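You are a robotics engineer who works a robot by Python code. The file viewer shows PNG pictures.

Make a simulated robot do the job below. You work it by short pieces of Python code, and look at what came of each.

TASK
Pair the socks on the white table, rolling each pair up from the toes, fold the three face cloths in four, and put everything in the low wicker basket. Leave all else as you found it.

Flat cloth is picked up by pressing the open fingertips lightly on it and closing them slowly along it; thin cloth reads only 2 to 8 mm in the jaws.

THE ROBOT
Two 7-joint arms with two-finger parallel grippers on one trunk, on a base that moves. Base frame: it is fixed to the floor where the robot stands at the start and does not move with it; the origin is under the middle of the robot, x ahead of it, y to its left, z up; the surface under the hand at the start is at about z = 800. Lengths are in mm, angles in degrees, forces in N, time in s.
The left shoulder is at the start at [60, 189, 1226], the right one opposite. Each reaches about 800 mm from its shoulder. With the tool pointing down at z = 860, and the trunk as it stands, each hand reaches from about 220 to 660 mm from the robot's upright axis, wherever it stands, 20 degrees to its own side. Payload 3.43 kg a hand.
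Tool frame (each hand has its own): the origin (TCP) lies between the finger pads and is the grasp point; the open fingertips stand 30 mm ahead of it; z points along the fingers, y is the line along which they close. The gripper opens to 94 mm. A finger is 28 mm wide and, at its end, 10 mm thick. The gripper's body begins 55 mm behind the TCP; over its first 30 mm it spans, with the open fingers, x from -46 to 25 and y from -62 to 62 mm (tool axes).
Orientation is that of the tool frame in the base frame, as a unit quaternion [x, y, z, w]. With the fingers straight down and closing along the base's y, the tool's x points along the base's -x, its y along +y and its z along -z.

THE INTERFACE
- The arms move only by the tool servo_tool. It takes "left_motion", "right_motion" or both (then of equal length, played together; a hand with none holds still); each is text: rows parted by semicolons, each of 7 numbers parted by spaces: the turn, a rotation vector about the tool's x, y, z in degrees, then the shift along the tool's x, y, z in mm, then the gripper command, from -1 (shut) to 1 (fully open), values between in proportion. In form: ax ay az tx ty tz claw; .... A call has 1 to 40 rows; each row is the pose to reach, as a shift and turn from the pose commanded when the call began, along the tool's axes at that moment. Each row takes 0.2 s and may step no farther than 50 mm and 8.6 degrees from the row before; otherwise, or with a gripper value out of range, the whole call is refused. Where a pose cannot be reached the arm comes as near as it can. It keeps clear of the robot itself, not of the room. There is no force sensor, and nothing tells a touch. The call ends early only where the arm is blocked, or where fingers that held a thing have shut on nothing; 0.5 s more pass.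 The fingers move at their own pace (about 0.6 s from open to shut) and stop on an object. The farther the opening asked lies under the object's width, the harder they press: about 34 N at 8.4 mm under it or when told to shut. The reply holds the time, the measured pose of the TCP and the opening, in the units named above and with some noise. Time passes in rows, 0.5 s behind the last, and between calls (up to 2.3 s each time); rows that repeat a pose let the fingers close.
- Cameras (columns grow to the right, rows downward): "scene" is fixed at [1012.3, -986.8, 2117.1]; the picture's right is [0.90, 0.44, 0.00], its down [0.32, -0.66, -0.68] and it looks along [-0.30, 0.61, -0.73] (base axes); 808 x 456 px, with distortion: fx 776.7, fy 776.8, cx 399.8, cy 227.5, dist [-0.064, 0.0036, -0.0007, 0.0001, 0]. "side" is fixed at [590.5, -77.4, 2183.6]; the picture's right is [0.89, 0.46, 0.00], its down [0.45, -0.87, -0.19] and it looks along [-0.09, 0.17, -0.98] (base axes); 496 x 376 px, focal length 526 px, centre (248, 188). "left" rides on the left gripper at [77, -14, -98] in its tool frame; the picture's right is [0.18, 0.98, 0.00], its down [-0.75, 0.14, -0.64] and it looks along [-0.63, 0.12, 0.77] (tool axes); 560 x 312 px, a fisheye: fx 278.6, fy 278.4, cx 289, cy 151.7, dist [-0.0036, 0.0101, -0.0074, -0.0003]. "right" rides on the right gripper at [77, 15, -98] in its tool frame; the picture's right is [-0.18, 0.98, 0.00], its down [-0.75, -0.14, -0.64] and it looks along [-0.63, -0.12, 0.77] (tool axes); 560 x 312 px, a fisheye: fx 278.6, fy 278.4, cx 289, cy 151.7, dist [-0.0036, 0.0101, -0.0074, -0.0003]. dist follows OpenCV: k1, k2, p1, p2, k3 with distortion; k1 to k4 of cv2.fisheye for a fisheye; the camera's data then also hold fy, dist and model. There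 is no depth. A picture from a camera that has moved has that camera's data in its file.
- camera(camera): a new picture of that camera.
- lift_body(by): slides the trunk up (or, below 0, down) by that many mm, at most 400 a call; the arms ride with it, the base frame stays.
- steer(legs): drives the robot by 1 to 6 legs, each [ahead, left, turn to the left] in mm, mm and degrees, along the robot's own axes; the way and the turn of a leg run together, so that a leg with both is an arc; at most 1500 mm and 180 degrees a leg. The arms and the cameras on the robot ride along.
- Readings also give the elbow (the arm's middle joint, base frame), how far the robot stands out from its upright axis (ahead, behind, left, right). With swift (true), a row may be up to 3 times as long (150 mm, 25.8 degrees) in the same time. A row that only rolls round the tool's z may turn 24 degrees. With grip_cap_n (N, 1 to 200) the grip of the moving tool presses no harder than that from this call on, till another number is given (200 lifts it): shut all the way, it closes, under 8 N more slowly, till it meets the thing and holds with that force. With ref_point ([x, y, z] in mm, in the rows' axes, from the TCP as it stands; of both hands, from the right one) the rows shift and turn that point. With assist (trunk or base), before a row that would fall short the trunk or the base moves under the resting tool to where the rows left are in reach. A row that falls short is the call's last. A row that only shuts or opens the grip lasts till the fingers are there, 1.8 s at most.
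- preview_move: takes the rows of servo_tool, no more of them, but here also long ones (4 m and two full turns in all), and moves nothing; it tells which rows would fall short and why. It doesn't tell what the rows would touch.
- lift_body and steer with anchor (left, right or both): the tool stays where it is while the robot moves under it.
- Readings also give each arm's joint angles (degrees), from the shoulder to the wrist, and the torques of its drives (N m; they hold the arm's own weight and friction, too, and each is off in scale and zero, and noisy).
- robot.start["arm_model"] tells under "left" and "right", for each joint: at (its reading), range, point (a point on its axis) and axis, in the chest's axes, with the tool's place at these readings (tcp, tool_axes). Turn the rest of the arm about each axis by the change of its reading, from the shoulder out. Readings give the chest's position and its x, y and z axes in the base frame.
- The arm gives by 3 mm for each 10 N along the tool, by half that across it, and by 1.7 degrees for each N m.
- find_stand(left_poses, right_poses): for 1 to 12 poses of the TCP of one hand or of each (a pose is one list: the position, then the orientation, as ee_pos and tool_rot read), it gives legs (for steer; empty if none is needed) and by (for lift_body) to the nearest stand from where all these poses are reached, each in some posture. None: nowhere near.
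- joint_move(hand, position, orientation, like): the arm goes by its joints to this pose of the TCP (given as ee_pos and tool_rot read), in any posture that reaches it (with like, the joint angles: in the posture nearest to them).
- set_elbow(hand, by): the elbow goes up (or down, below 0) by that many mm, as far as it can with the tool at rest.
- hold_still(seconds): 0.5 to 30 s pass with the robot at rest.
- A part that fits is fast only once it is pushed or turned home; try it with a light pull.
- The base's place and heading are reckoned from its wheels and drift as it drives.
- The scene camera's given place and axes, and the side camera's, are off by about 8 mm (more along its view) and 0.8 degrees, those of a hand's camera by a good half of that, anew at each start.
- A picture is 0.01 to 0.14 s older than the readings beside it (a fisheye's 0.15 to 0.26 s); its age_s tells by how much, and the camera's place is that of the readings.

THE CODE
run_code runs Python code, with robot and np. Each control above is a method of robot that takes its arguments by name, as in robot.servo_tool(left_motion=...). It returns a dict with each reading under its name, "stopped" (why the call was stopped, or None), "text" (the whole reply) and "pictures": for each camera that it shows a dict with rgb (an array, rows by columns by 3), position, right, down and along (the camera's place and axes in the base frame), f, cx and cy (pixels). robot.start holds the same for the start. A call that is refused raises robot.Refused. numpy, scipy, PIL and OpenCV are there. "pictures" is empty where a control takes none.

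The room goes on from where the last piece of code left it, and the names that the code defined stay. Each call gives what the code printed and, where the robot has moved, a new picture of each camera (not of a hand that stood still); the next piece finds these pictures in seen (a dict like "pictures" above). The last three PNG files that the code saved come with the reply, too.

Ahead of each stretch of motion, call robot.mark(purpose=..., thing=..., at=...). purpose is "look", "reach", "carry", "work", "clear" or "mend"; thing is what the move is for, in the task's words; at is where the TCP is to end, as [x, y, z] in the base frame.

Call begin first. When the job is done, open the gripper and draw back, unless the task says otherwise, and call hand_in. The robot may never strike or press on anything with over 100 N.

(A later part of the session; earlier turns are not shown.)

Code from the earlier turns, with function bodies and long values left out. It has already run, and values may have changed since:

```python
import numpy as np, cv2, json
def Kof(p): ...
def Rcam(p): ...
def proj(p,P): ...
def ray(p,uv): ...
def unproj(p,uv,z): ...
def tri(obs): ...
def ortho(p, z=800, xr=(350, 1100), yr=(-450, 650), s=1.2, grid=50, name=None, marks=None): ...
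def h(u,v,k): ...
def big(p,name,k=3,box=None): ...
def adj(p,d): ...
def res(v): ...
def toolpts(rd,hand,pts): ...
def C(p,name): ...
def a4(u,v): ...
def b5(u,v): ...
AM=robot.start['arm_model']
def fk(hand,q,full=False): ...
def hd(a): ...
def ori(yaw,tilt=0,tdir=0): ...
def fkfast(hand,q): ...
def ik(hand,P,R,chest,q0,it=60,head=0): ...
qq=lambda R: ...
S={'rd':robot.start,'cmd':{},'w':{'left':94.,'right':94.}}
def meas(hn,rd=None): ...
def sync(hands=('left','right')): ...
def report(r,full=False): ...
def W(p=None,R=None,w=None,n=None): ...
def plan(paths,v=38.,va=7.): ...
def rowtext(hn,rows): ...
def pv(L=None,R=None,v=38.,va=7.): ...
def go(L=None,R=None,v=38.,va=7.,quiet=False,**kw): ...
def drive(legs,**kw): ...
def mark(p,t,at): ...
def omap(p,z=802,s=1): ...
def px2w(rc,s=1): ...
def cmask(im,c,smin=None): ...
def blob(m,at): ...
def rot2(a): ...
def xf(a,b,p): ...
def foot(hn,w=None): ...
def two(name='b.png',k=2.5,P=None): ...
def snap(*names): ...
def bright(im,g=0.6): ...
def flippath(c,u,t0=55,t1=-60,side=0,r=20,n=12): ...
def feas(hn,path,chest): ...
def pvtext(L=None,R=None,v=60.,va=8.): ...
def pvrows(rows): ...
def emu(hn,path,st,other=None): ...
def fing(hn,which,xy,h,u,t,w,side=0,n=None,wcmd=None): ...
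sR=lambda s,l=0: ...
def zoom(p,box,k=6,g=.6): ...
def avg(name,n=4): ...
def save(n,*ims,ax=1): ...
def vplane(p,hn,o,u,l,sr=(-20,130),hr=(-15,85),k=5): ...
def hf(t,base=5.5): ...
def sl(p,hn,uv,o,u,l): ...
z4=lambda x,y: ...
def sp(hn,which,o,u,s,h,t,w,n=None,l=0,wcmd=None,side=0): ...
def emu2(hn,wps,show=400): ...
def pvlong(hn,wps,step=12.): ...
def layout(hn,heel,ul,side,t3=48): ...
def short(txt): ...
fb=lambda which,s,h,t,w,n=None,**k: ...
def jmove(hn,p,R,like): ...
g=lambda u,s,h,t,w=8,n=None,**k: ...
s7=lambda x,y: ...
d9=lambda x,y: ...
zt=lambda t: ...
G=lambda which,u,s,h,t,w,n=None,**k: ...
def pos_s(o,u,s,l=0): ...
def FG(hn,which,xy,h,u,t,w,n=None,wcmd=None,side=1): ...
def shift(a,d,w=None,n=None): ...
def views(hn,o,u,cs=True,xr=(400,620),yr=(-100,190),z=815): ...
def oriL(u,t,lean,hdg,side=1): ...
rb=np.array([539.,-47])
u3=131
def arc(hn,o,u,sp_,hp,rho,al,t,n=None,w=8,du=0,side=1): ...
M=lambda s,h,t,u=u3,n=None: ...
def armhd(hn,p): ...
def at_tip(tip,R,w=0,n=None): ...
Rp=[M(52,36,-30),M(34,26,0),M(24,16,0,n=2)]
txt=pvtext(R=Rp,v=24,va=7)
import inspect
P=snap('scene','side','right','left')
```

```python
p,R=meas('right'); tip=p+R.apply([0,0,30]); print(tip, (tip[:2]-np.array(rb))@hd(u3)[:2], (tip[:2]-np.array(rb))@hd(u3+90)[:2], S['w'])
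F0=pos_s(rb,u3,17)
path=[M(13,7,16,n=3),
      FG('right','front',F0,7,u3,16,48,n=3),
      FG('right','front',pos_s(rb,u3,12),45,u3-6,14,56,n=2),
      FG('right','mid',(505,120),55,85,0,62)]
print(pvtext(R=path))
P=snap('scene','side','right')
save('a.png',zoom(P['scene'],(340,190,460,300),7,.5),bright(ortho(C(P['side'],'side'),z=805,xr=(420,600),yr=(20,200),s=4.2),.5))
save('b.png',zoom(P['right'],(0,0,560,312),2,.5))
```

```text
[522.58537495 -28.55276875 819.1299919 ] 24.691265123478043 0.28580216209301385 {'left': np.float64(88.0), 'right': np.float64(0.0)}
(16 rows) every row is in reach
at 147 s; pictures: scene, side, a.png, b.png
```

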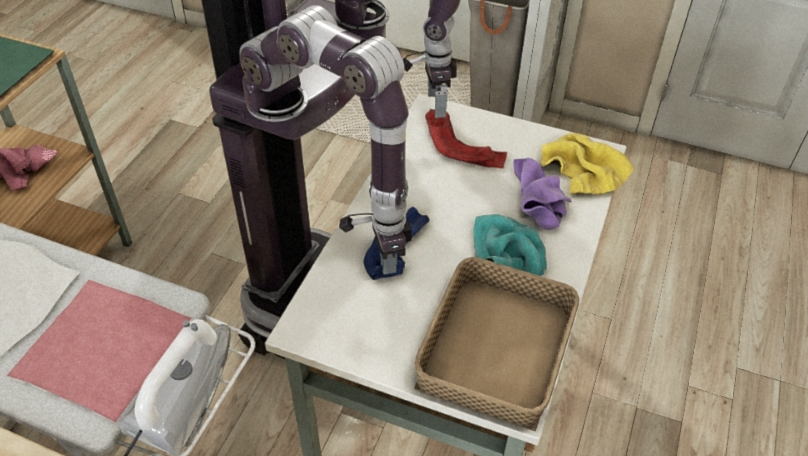

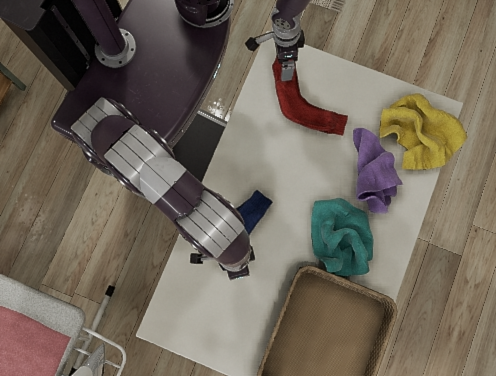

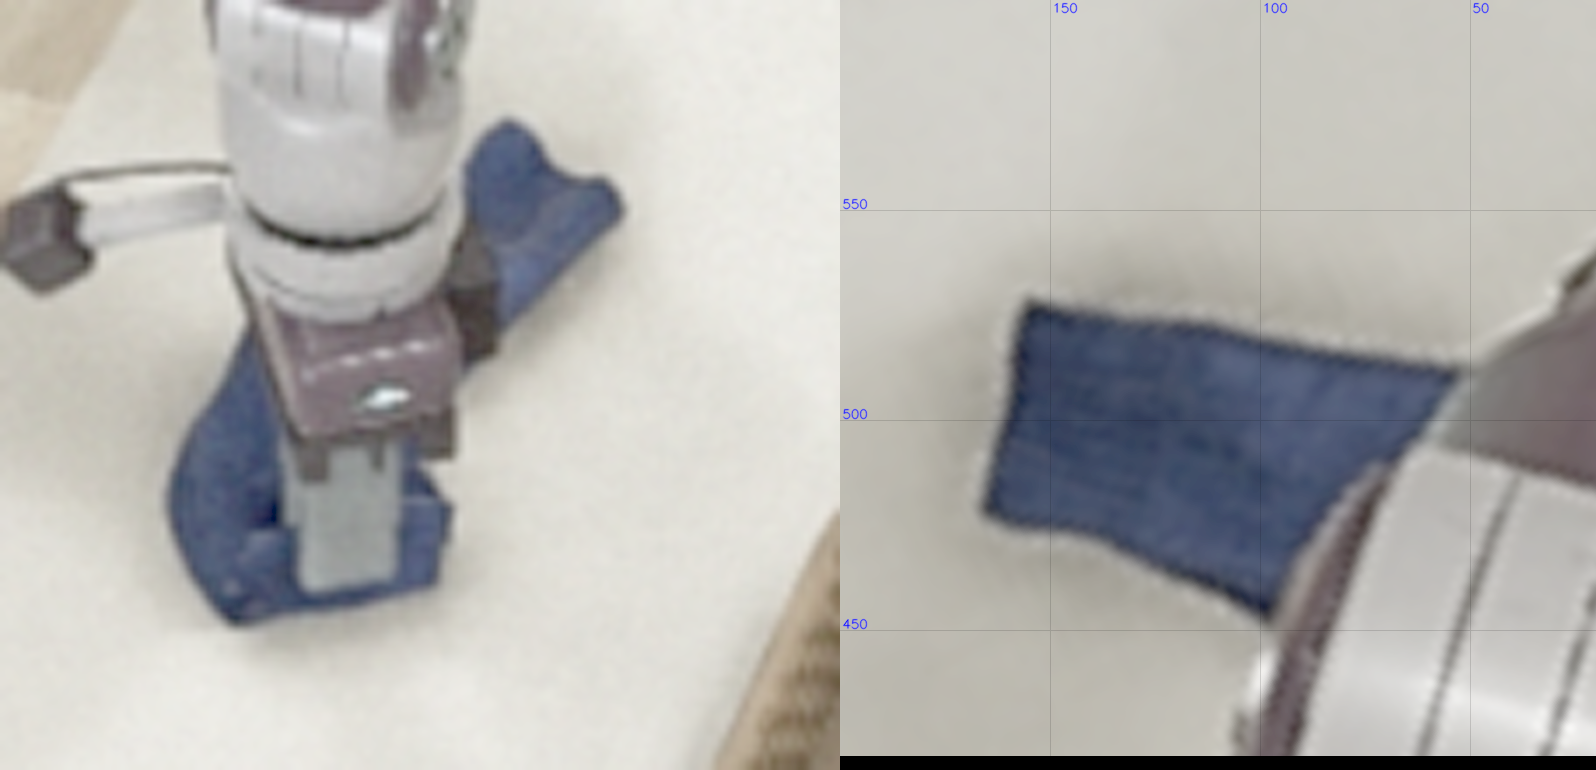

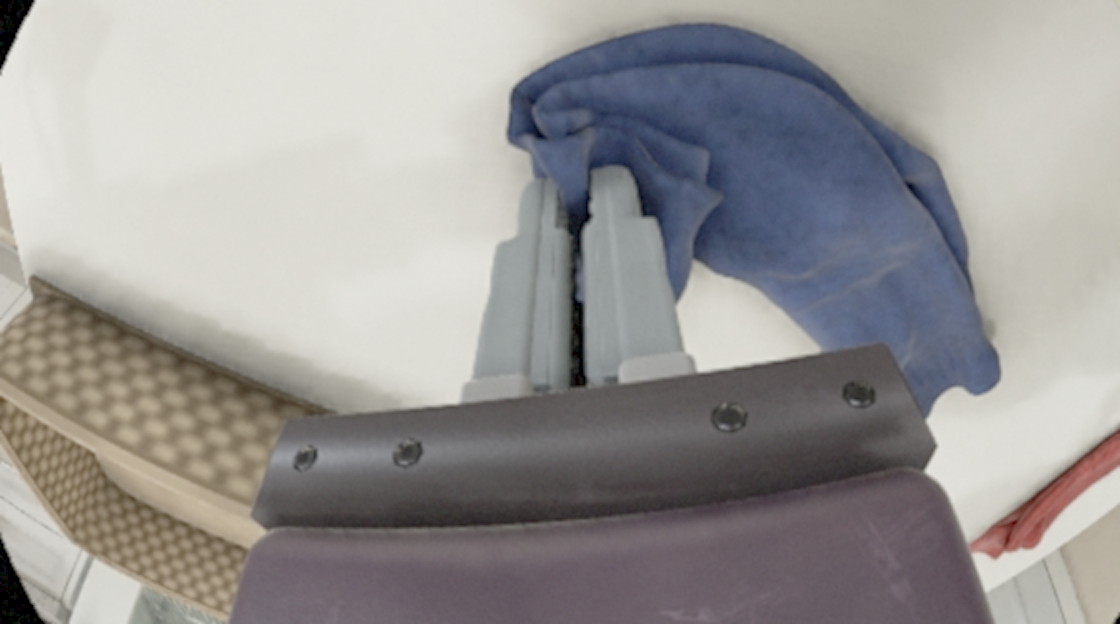

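```python
mark('work','blue socks',path[1]['p'])
go(R=path[:2],quiet=True)
mark('reach','cuffs of the blue socks',path[-1]['p'])
go(R=path[2:])
P=views('right',None,None,xr=(420,640),yr=(-110,200),z=808)
save('c.png',zoom(P['scene'],(340,170,480,300),7,.5))
```

```text
t 149.8 stopped: stopped in row 5 (right hand): the arm was blocked; the commanded pose is now the measured one base [147.0, 254.7, -0.3] chest z 1215.7
  left [389.8 504.  877.1] dev [-0.1  0.2 -2. ] 0.1 w 87.6 q [22, 16, 66, 109, -16, -14, 30] tq [-1.8, -8.55, -5.01, 0.85]
  right [542.9 -29.5 839.4] dev [-5.5 28.3  6.9] 14.1 w 31.9 q [20, 73, -14, 119, -100, -7, 39] tq [0.1, -10.8, -4.34, -2.0]
t: 149.8
left_ee_pos: [389.8, 504.0, 877.1]
left_tool_rot: [-0.301, 0.953, -0.032, 0.01]
left_width: 87.6
left_joint angles: [22.0, 16.4, 66.2, 109.3, -16.5, -13.5, 29.5]
left_joint torques: [-1.8, -8.55, -5.01, 0.85, 0.05, -0.14, 0.06]
left_elbow: [400.9, 522.9, 1353.9]
right_ee_pos: [542.9, -29.5, 839.4]
right_tool_rot: [-0.347, 0.936, 0.044, 0.039]
right_width: 31.9
right_joint angles: [20.2, 73.0, -13.5, 119.1, -99.8, -6.9, 38.8]
right_joint torques: [0.1, -10.8, -4.34, -2.0, -0.09, -0.05, 0.1]
right_elbow: [493.9, -38.1, 1312.9]
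right joints allow a turn about the tool's z of: [130.0, -220.0]
trunk travel left (down, up): [-789.0, 201.0]
robot x, y, heading: [147.0, 254.7, -0.3]
stands out: [440.0, 260.0, 330.0, 360.0]
chest position: [149.5, 258.4, 1215.7]
chest axes: [[1.0, -0.004, -0.0012], [0.004, 1.0, -0.0006], [0.0012, 0.0006, 1.0]]
stopped in row 5 (right hand): the arm was blocked; the commanded pose is now the measured one
Traceback (most recent call last):
  File "code71", line 3, in <module>
    go(R=path[:2],quiet=True)
    ~~^^^^^^^^^^^^^^^^^^^^^^^
  File "code8", line 55, in go
    report(r); sync(list(rows)); raise RuntimeError('stopped: '+str(r['stopped']))
                                 ^^^^^^^^^^^^^^^^^^^^^^^^^^^^^^^^^^^^^^^^^^^^^^^^^
RuntimeError: stopped: stopped in row 5 (right hand): the arm was blocked; the commanded pose is now the measured one
at 150 s; pictures: scene, right, side
```

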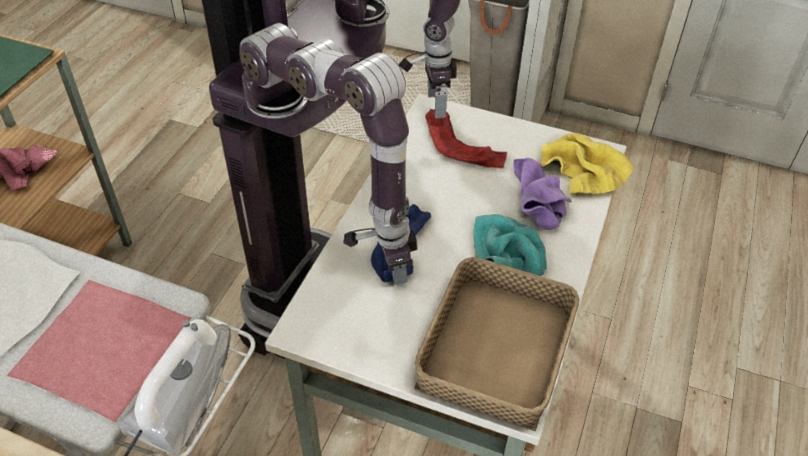

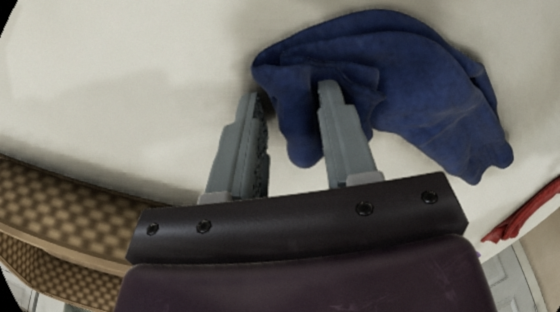

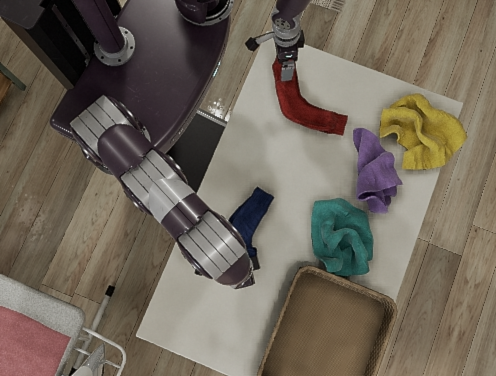

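```python
P=views('right',None,None,xr=(420,640),yr=(-110,200),z=808)
save('c.png',zoom(P['scene'],(340,170,480,300),7,.5))
p,R=meas('right'); print(p,R.as_matrix().round(2),[f.round(0) for f in foot('right')])
```

```text
[542.9 -29.5 839.4] [[-0.76 -0.65  0.04]
 [-0.65  0.76  0.11]
 [-0.1   0.06 -0.99]] [array([565., -29., 810.]), array([572., -37., 810.]), array([544.,  -5., 812.]), array([538.,   2., 812.]), array([544., -47., 807.]), array([551., -55., 807.]), array([523., -23., 809.]), array([517., -16., 810.])]
at 150 s; pictures: a.png, b.png, c.png
```

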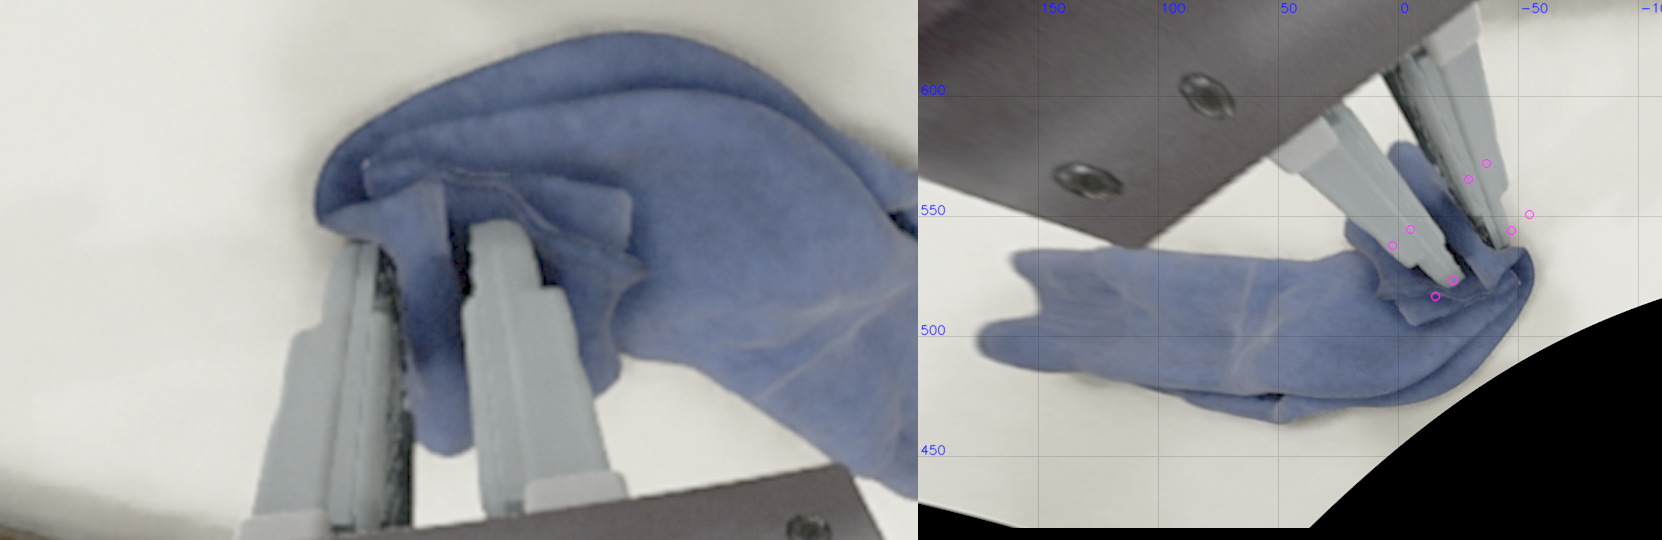

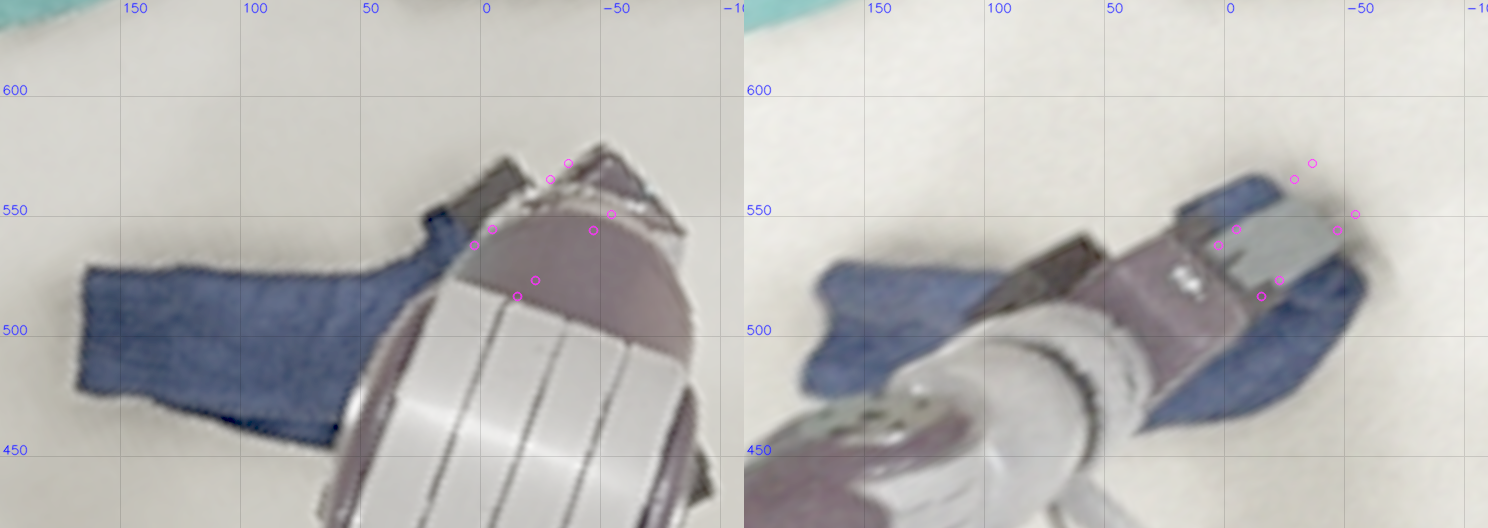

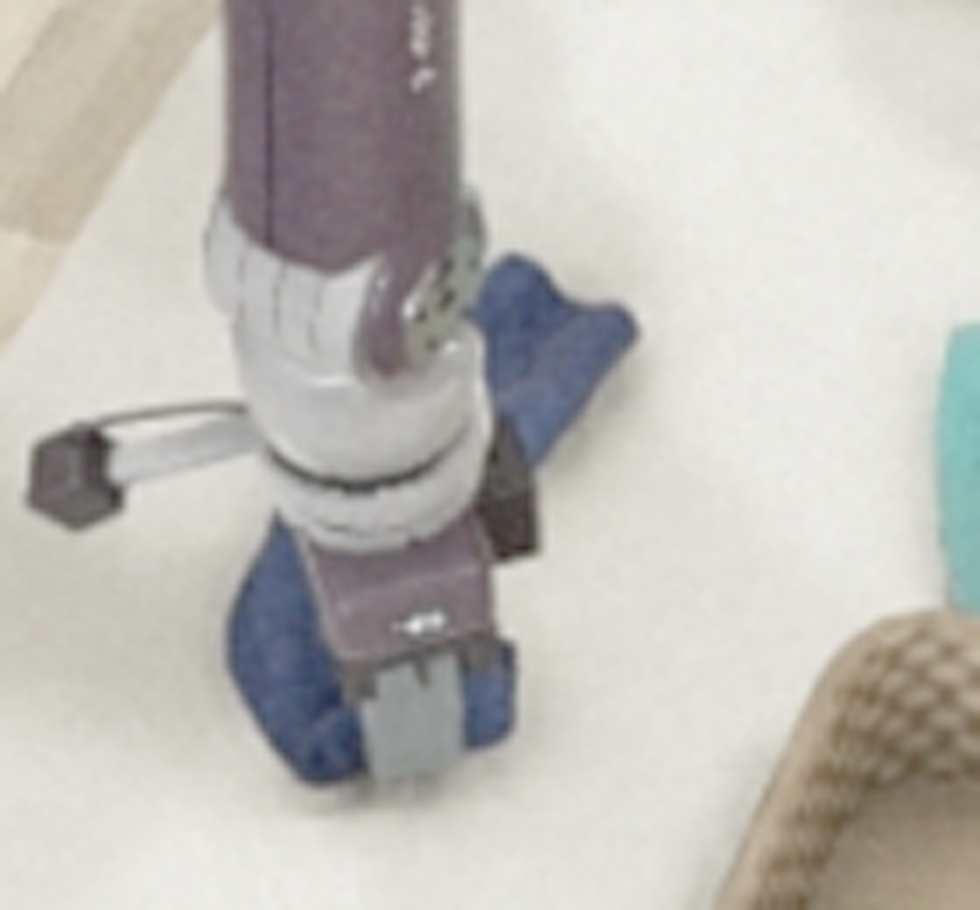

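```python
p,R=meas('right'); S['w']['right']=32.
a=FG('right','mid',(510,150),50,88,0,60)
ch=np.array(S['rd']['chest position'])
for q0 in ([30,45,30,105,0,0,-20],[40,20,60,105,0,0,-20]):
    q,e=ik('right',a['p'],a['R'],ch,q0); print(q.round(),e, fk('right',q,True)[2][3]+ch)
up=[W(p+[1,-2,12],R,36,n=3),W(p+[2,-3,48],R,40,n=3)]
print(pvtext(R=up))
print(AM['right']['range'])
```

```text
[-15.  44.  24. 110.   1.   2.  16.] 0.18844916768479883 [ 468.81110285  138.56463625 1357.63078234]
[-15.  32.  45.  96.  -0.   7.  17.] 0.05686892975554416 [ 445.79111226  132.59511737 1352.76412361]
(6 rows) every row is in reach
[[-129.0, 129.0], [-18.0, 155.0], [-26.0, 95.0], [2.0, 147.0], [-164.0, 164.0], [-115.0, 55.0], [-172.0, 172.0]]
at 150 s; pictures: scene, right, side
```

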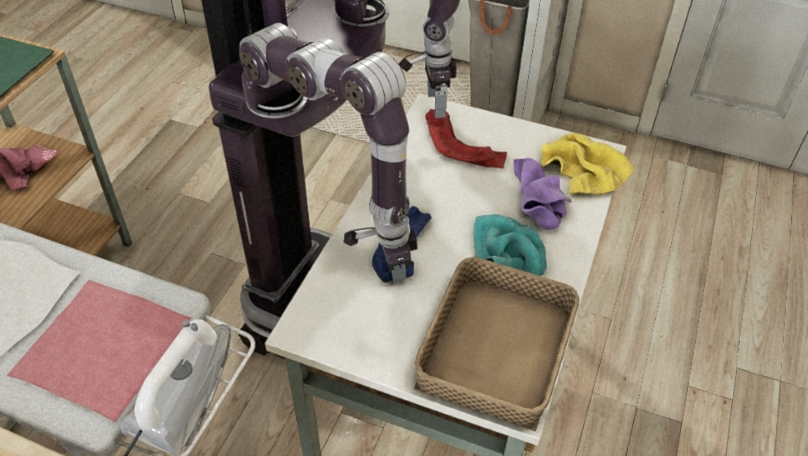

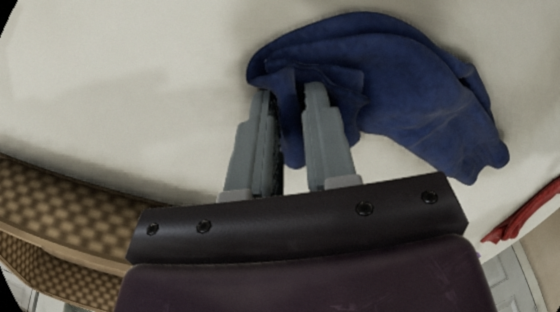

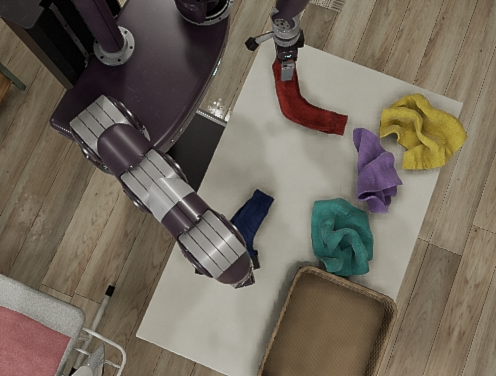

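```python
r=robot.camera(camera='right'); print(r['text'][:600])
r0=r
if 'right_ee_pos' in r: S['rd']=r
p,R=meas('right'); print(p,S['cmd']['right'][0])
up=[W(p+[4,-5,3],R,36,n=2),W(p+[5,-6,16],R,40,n=2),W(p+[3,-3,50],R,52,n=2)]
mark('clear','blue socks',up[-1]['p'])
go(R=up)
mark('reach','cuffs of the blue socks',a['p'])
try:
    jmove('right',a['p'],a['R'],[-15,38,35,103,0,5,16])
except robot.Refused as e: print('refused',e)
P=views('right',None,None,xr=(420,640),yr=(-110,200),z=808)
save('c.png',zoom(P['scene'],(340,170,480,300),7,.5))
```

```text
taken
[542.9 -29.5 839.4] [542.9 -29.5 839.4]
t 152.1 stopped: None base [147.0, 254.6, -0.3] chest z 1215.6
  left [389.9 503.4 877.7] dev [ 0.  -0.4 -1.4] 0.0 w 87.6 q [22, 16, 66, 110, -16, -14, 29] tq [-1.44, -7.8, -5.18, 0.41]
  right [548.4 -33.4 887.5] dev [ 2.5 -0.9 -1.9] 0.4 w 51.9 q [20, 64, -13, 122, -132, -9, 72] tq [0.42, -13.14, -5.76, -2.21]
t 155.1 stopped: None base [147.0, 254.6, -0.3] chest z 1199.9
  left [390.1 503.9 877.7] dev [ 0.2  0.1 -1.4] 0.1 w 87.6 q [22, 17, 60, 116, -16, -14, 29] tq [-1.73, -8.46, -5.15, 0.4]
  right [511.1 150.4 883.7] dev [0. 0. 0.] 0.0 w 51.9 q [-15, 55, -2, 127, -49, 0, 66] tq [0.33, -12.47, -5.36, -0.75]
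at 155 s; pictures: scene, right, side, a.png, b.png, c.png
```

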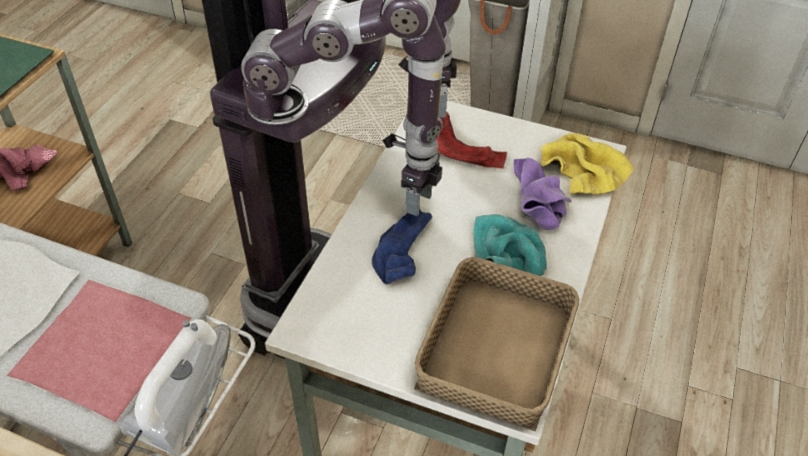

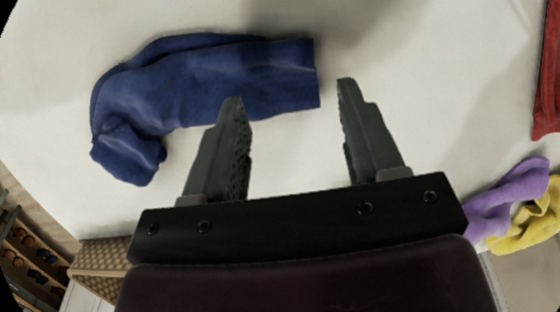

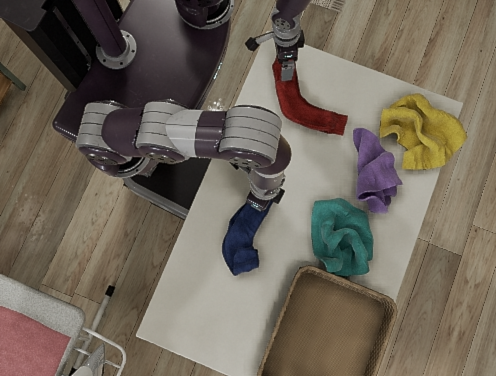

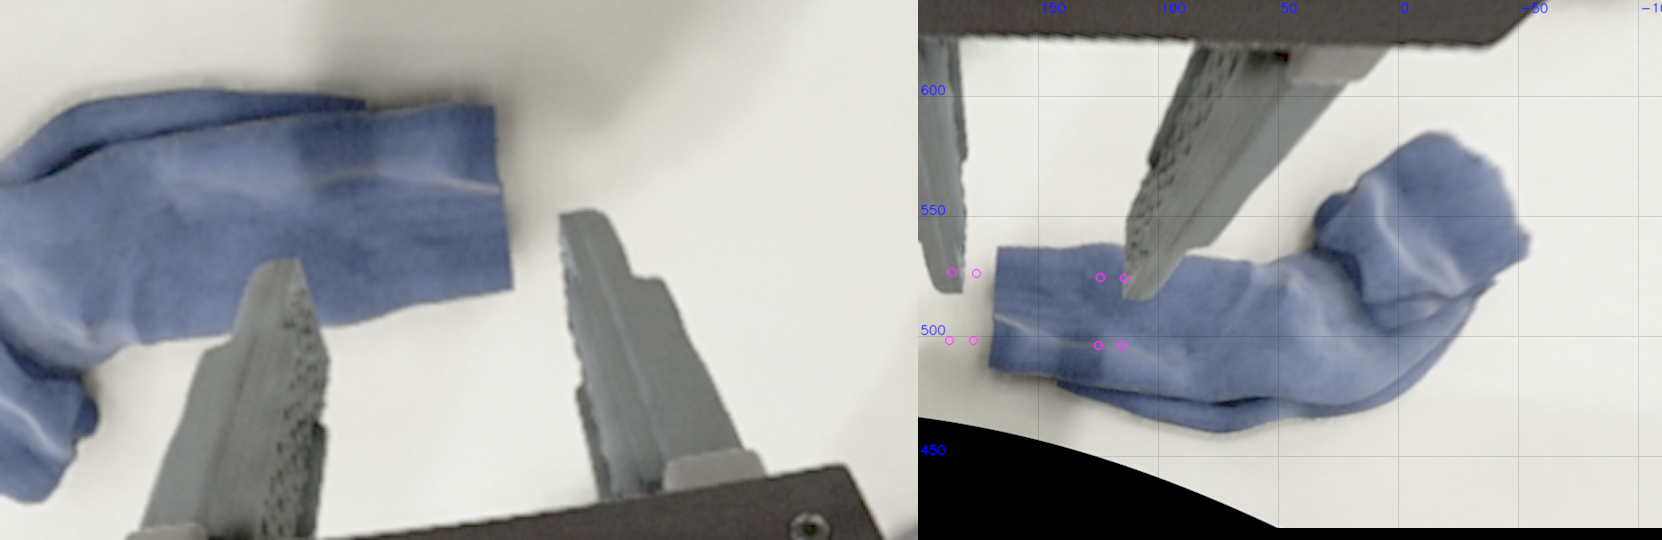

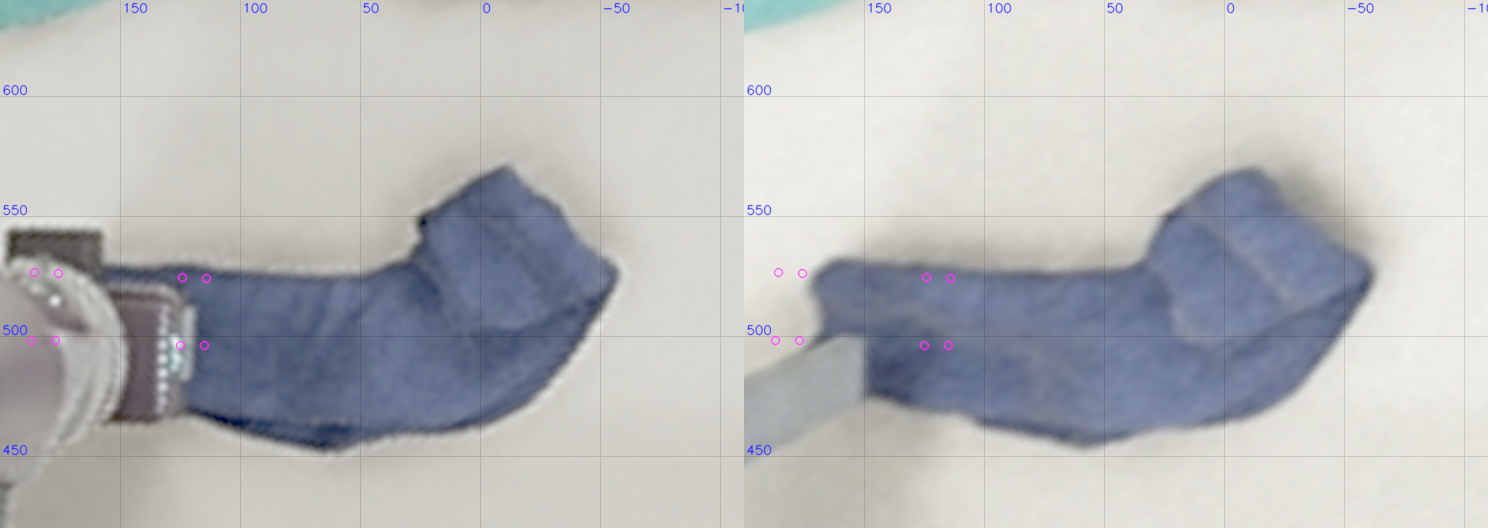

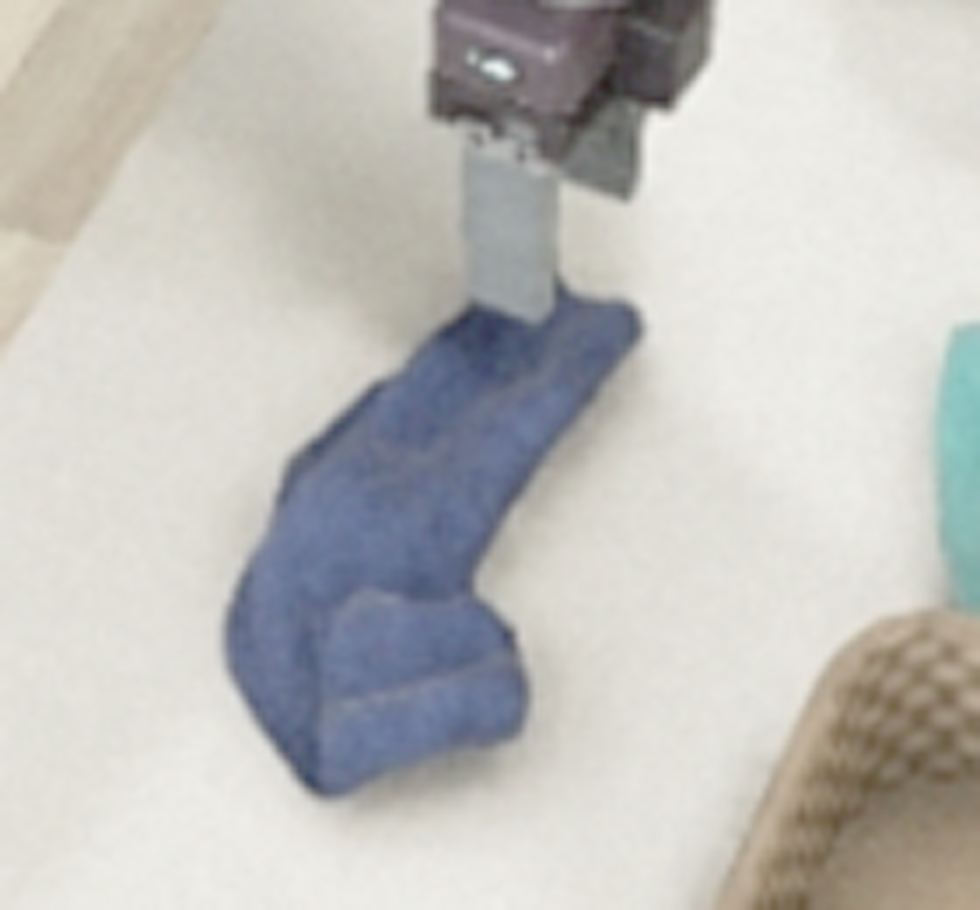

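```python
cg=(504,103); uc=88
pre=[FG('right','rear',cg,22,uc,-2,76,n=3),FG('right','rear',cg,2.5,uc,-3,76,n=3)]
cl=[FG('right','rear',cg,1.8,uc,-3,58,n=2),FG('right','rear',cg,0.8,uc,-3.5,36,n=3),FG('right','rear',cg,0,uc,-3.5,12,n=3),FG('right','rear',cg,0.5,uc,-3,7,n=2,wcmd=0)]
lf=[FG('right','mid',(505,104),14,uc,-2,7,n=2,wcmd=0)]
print(pvtext(R=pre+cl+lf))
mark('reach','cuffs of the blue socks',pre[-1]['p'])
go(R=pre+cl+lf)
P=views('right',None,None,xr=(420,640),yr=(-110,200),z=808,cs=False)
save('c.png',zoom(P['scene'],(340,170,480,300),7,.5))
```

```text
(18 rows) every row is in reach
t 159.2 stopped: None base [147.0, 254.6, -0.3] chest z 1199.8
  left [390.  503.8 877.8] dev [ 0.1  0.  -1.3] 0.1 w 87.6 q [22, 17, 60, 116, -16, -14, 29] tq [-1.99, -8.7, -4.85, 0.49]
  right [504.  105.5 847.3] dev [-1.   0.5  0. ] 0.2 w 7.0 q [-9, 37, 42, 100, -55, 3, 66] tq [-0.03, -10.66, -6.36, -1.3]
at 159 s; pictures: scene, right, side, a.png, c.png
```

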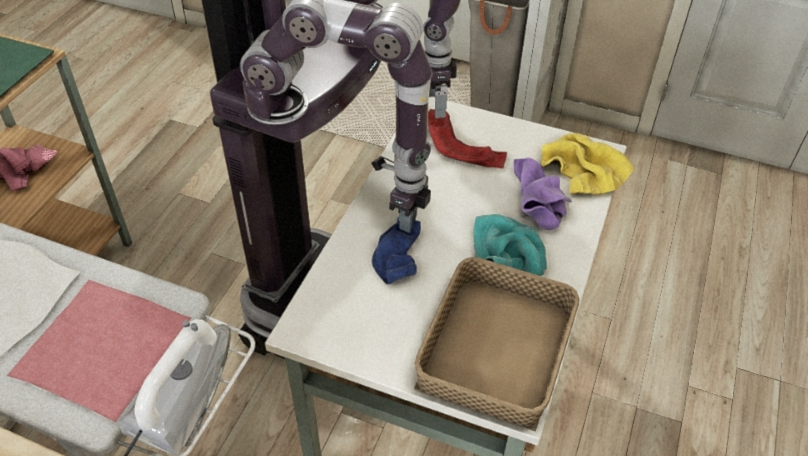

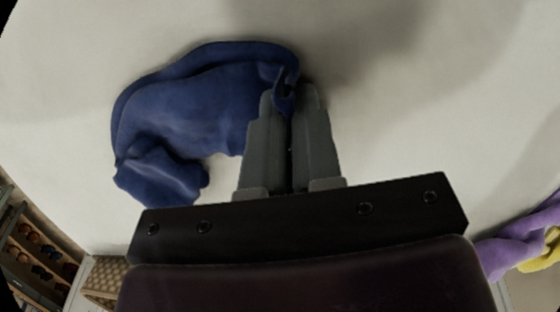

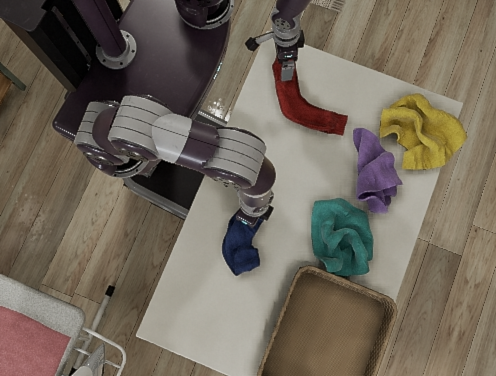

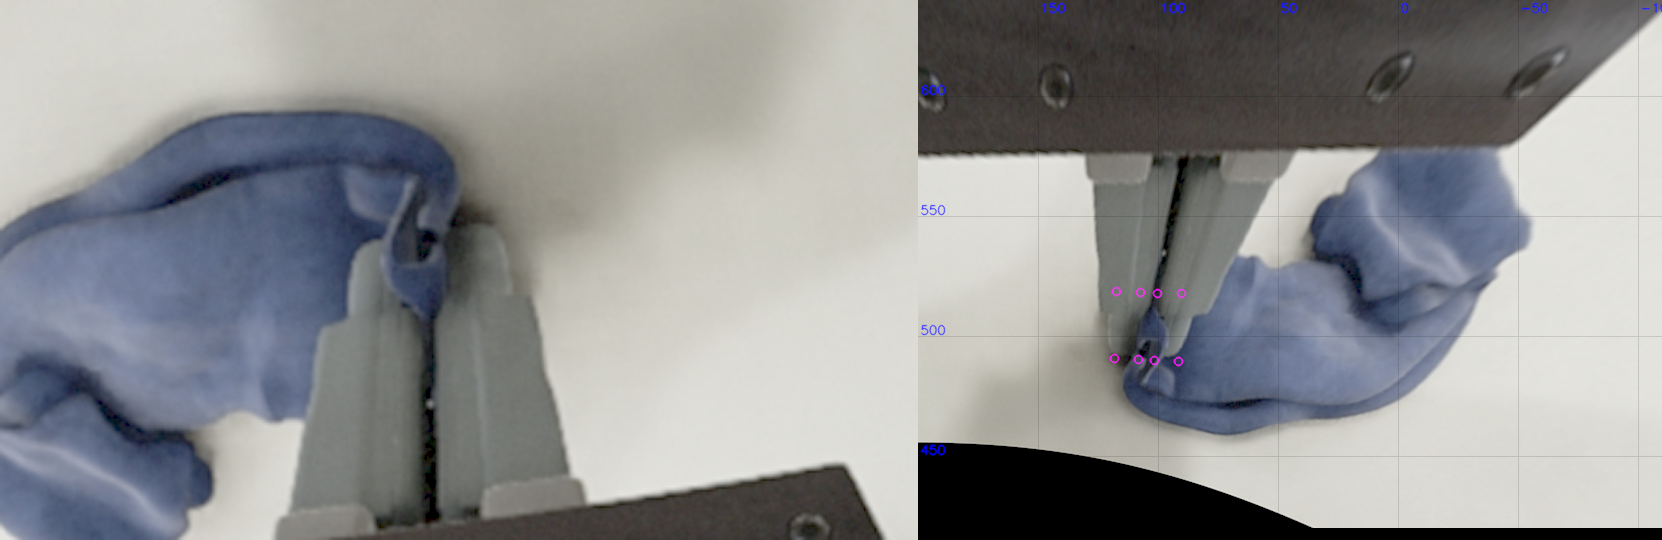

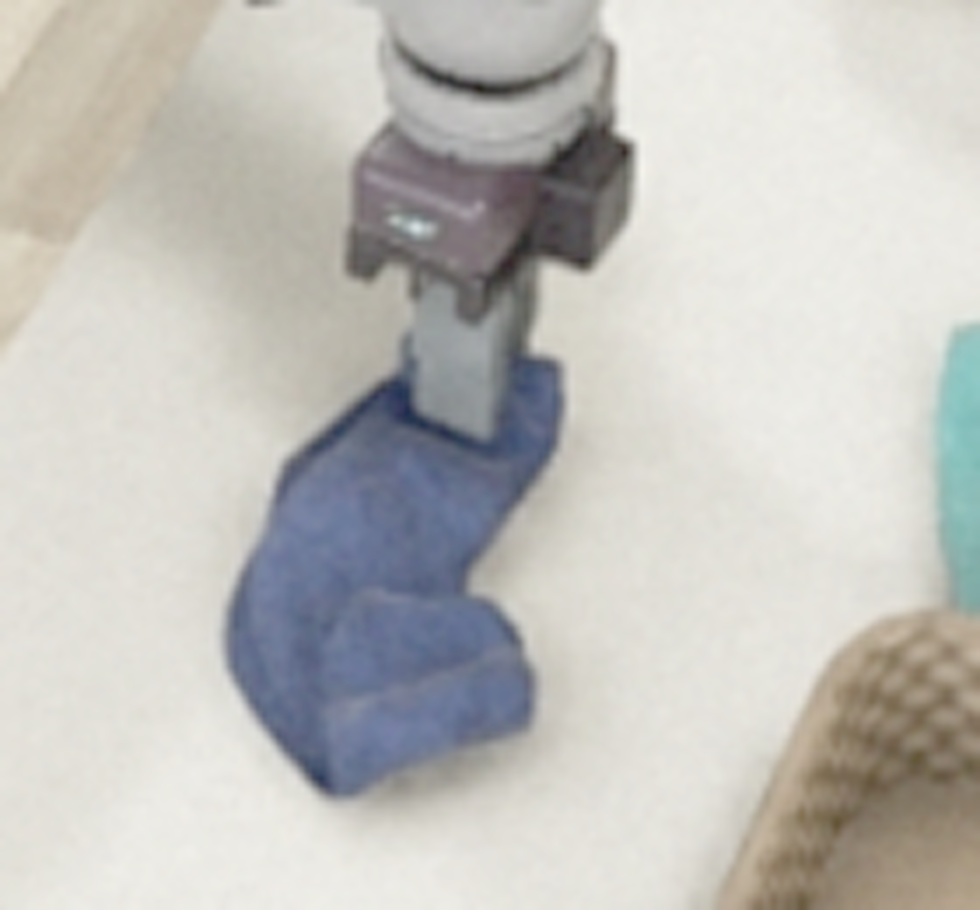

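```python
G=lambda xy,h,u,t,n=None: FG('right','mid',xy,h,u,t,7,n,wcmd=0)
ov=[G((508,86),43,94,2,n=2),G((518,50),68,106,7,n=2),G((534,10),70,119,16,n=3),G((552,-20),52,127,28,n=3)]
print(pvtext(R=ov+[G((565,-38),28,130,38)]))
mark('work','blue socks',ov[-1]['p'])
go(R=ov,va=6)
P=views('right',None,None,xr=(420,640),yr=(-110,200),z=808,cs=False)
save('c.png',zoom(P['scene'],(340,190,480,320),7,.5))
```

```text
(12 rows) every row is in reach
t 161.9 stopped: None base [147.0, 254.6, -0.3] chest z 1199.9
  left [390.  503.1 878. ] dev [ 0.1 -0.7 -1.1] 0.1 w 87.6 q [22, 17, 60, 116, -16, -14, 29] tq [-1.45, -8.82, -4.56, 0.5]
  right [559.4 -32.2 880.7] dev [-1.1 -1.  -1.1] 0.3 w 7.0 q [23, 75, -17, 99, -162, -50, 105] tq [0.2, -15.71, -6.82, -1.98]
at 162 s; pictures: scene, right, side, a.png, c.png
```

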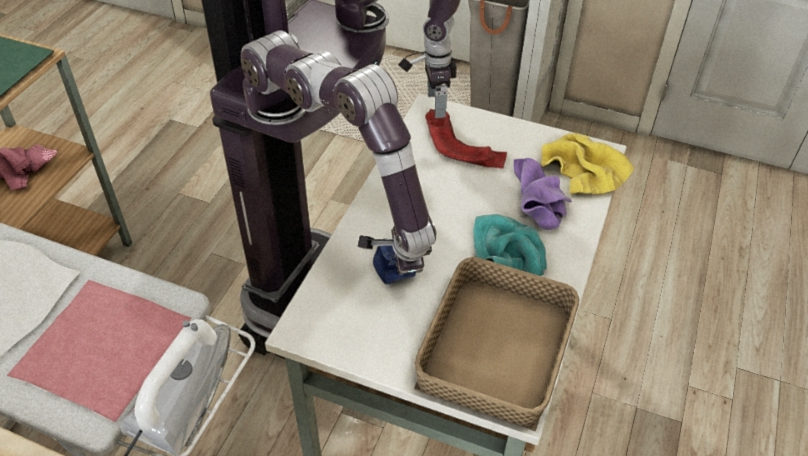

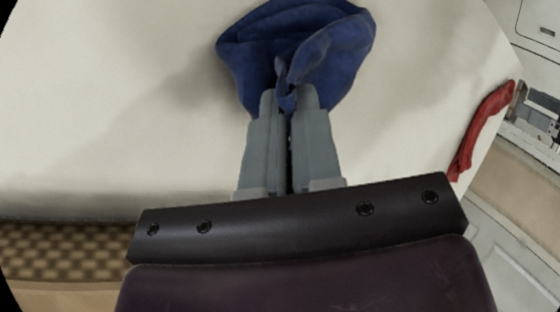

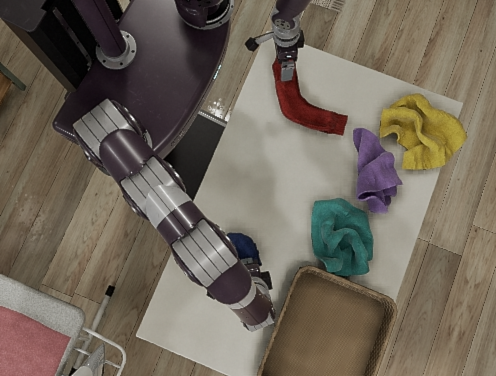

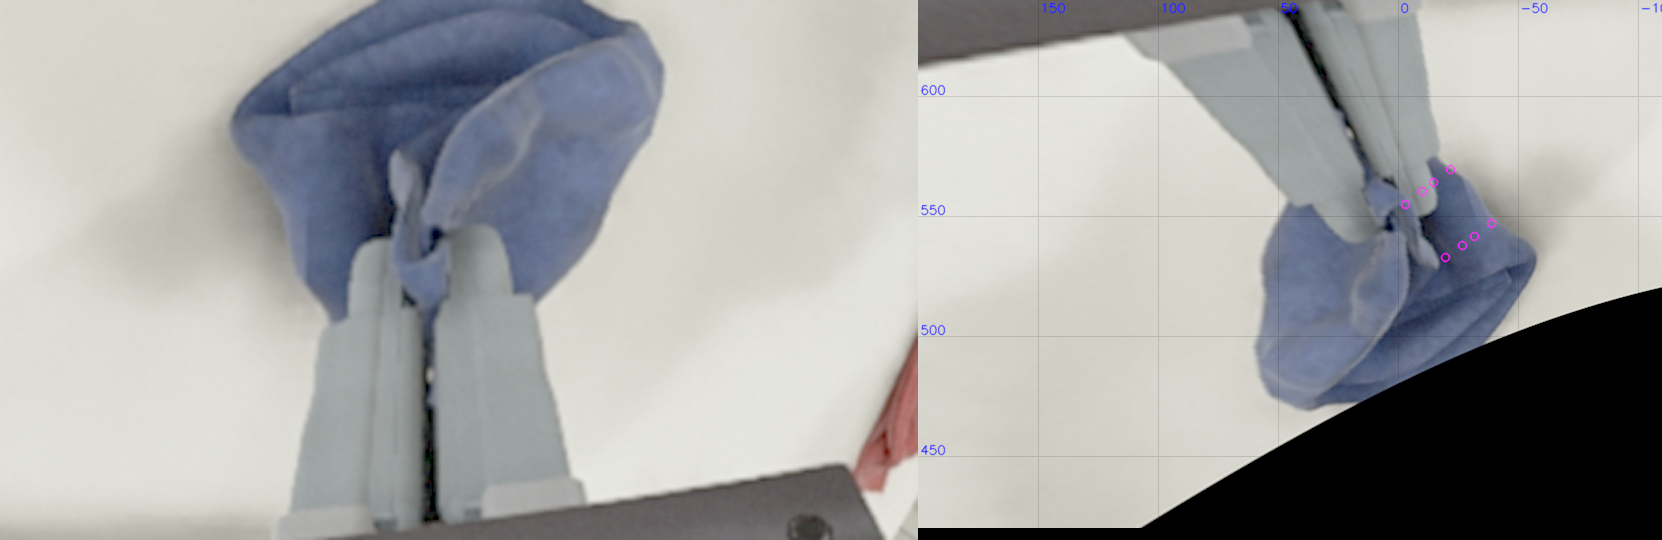

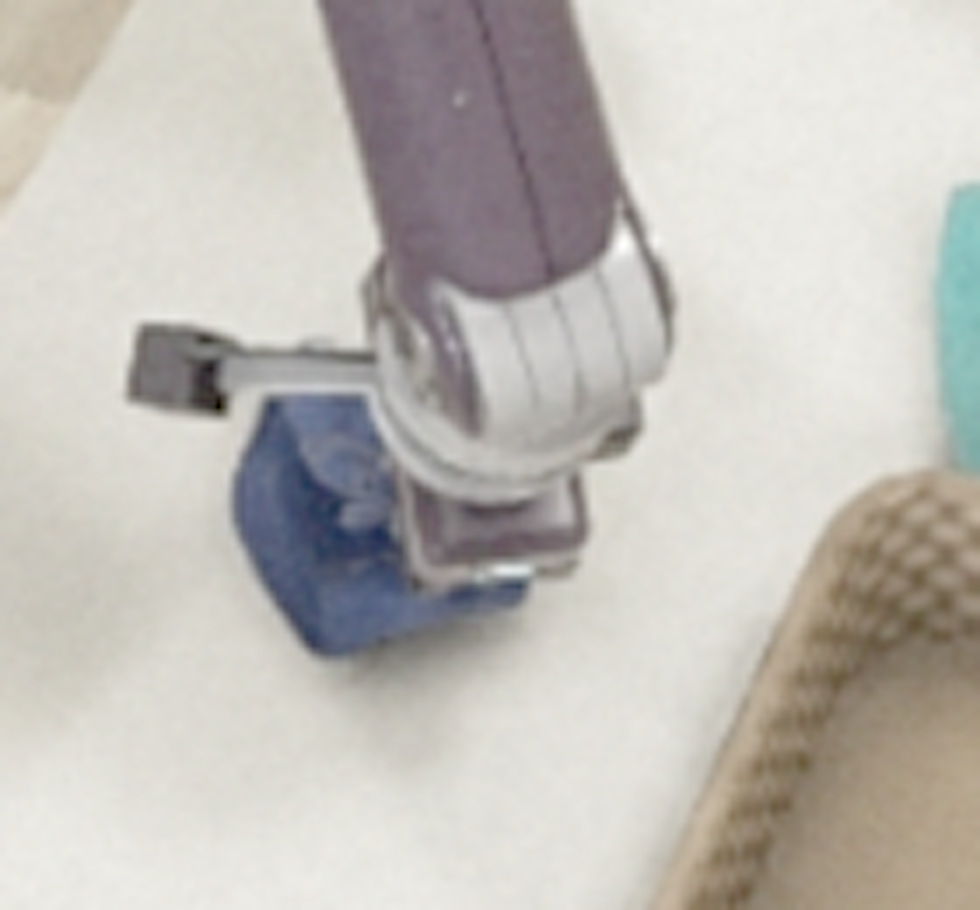

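```python
ov2=[G((562,-35),47,128,33,n=2),G((571,-47),36,128,37,n=2)]
print(pvtext(R=ov2+[G((577,-55),18,128,42)]))
go(R=ov2,va=6)
P=views('right',None,None,xr=(440,660),yr=(-130,120),z=808,cs=True)
save('c.png',zoom(P['scene'],(340,190,480,320),7,.5))
```

```text
(5 rows) every row is in reach
t 163.2 stopped: None base [147.0, 254.6, -0.3] chest z 1199.9
  left [390.1 503.  878.1] dev [ 0.2 -0.8 -1. ] 0.1 w 87.6 q [22, 17, 60, 116, -16, -14, 29] tq [-1.78, -8.53, -5.07, 0.22]
  right [581.7 -62.3 862.4] dev [-0.4 -1.1 -0.9] 0.1 w 7.0 q [27, 88, -19, 76, -164, -70, 105] tq [0.2, -17.24, -7.79, -3.3]
at 163 s; pictures: scene, right, side, a.png, b.png, c.png
```

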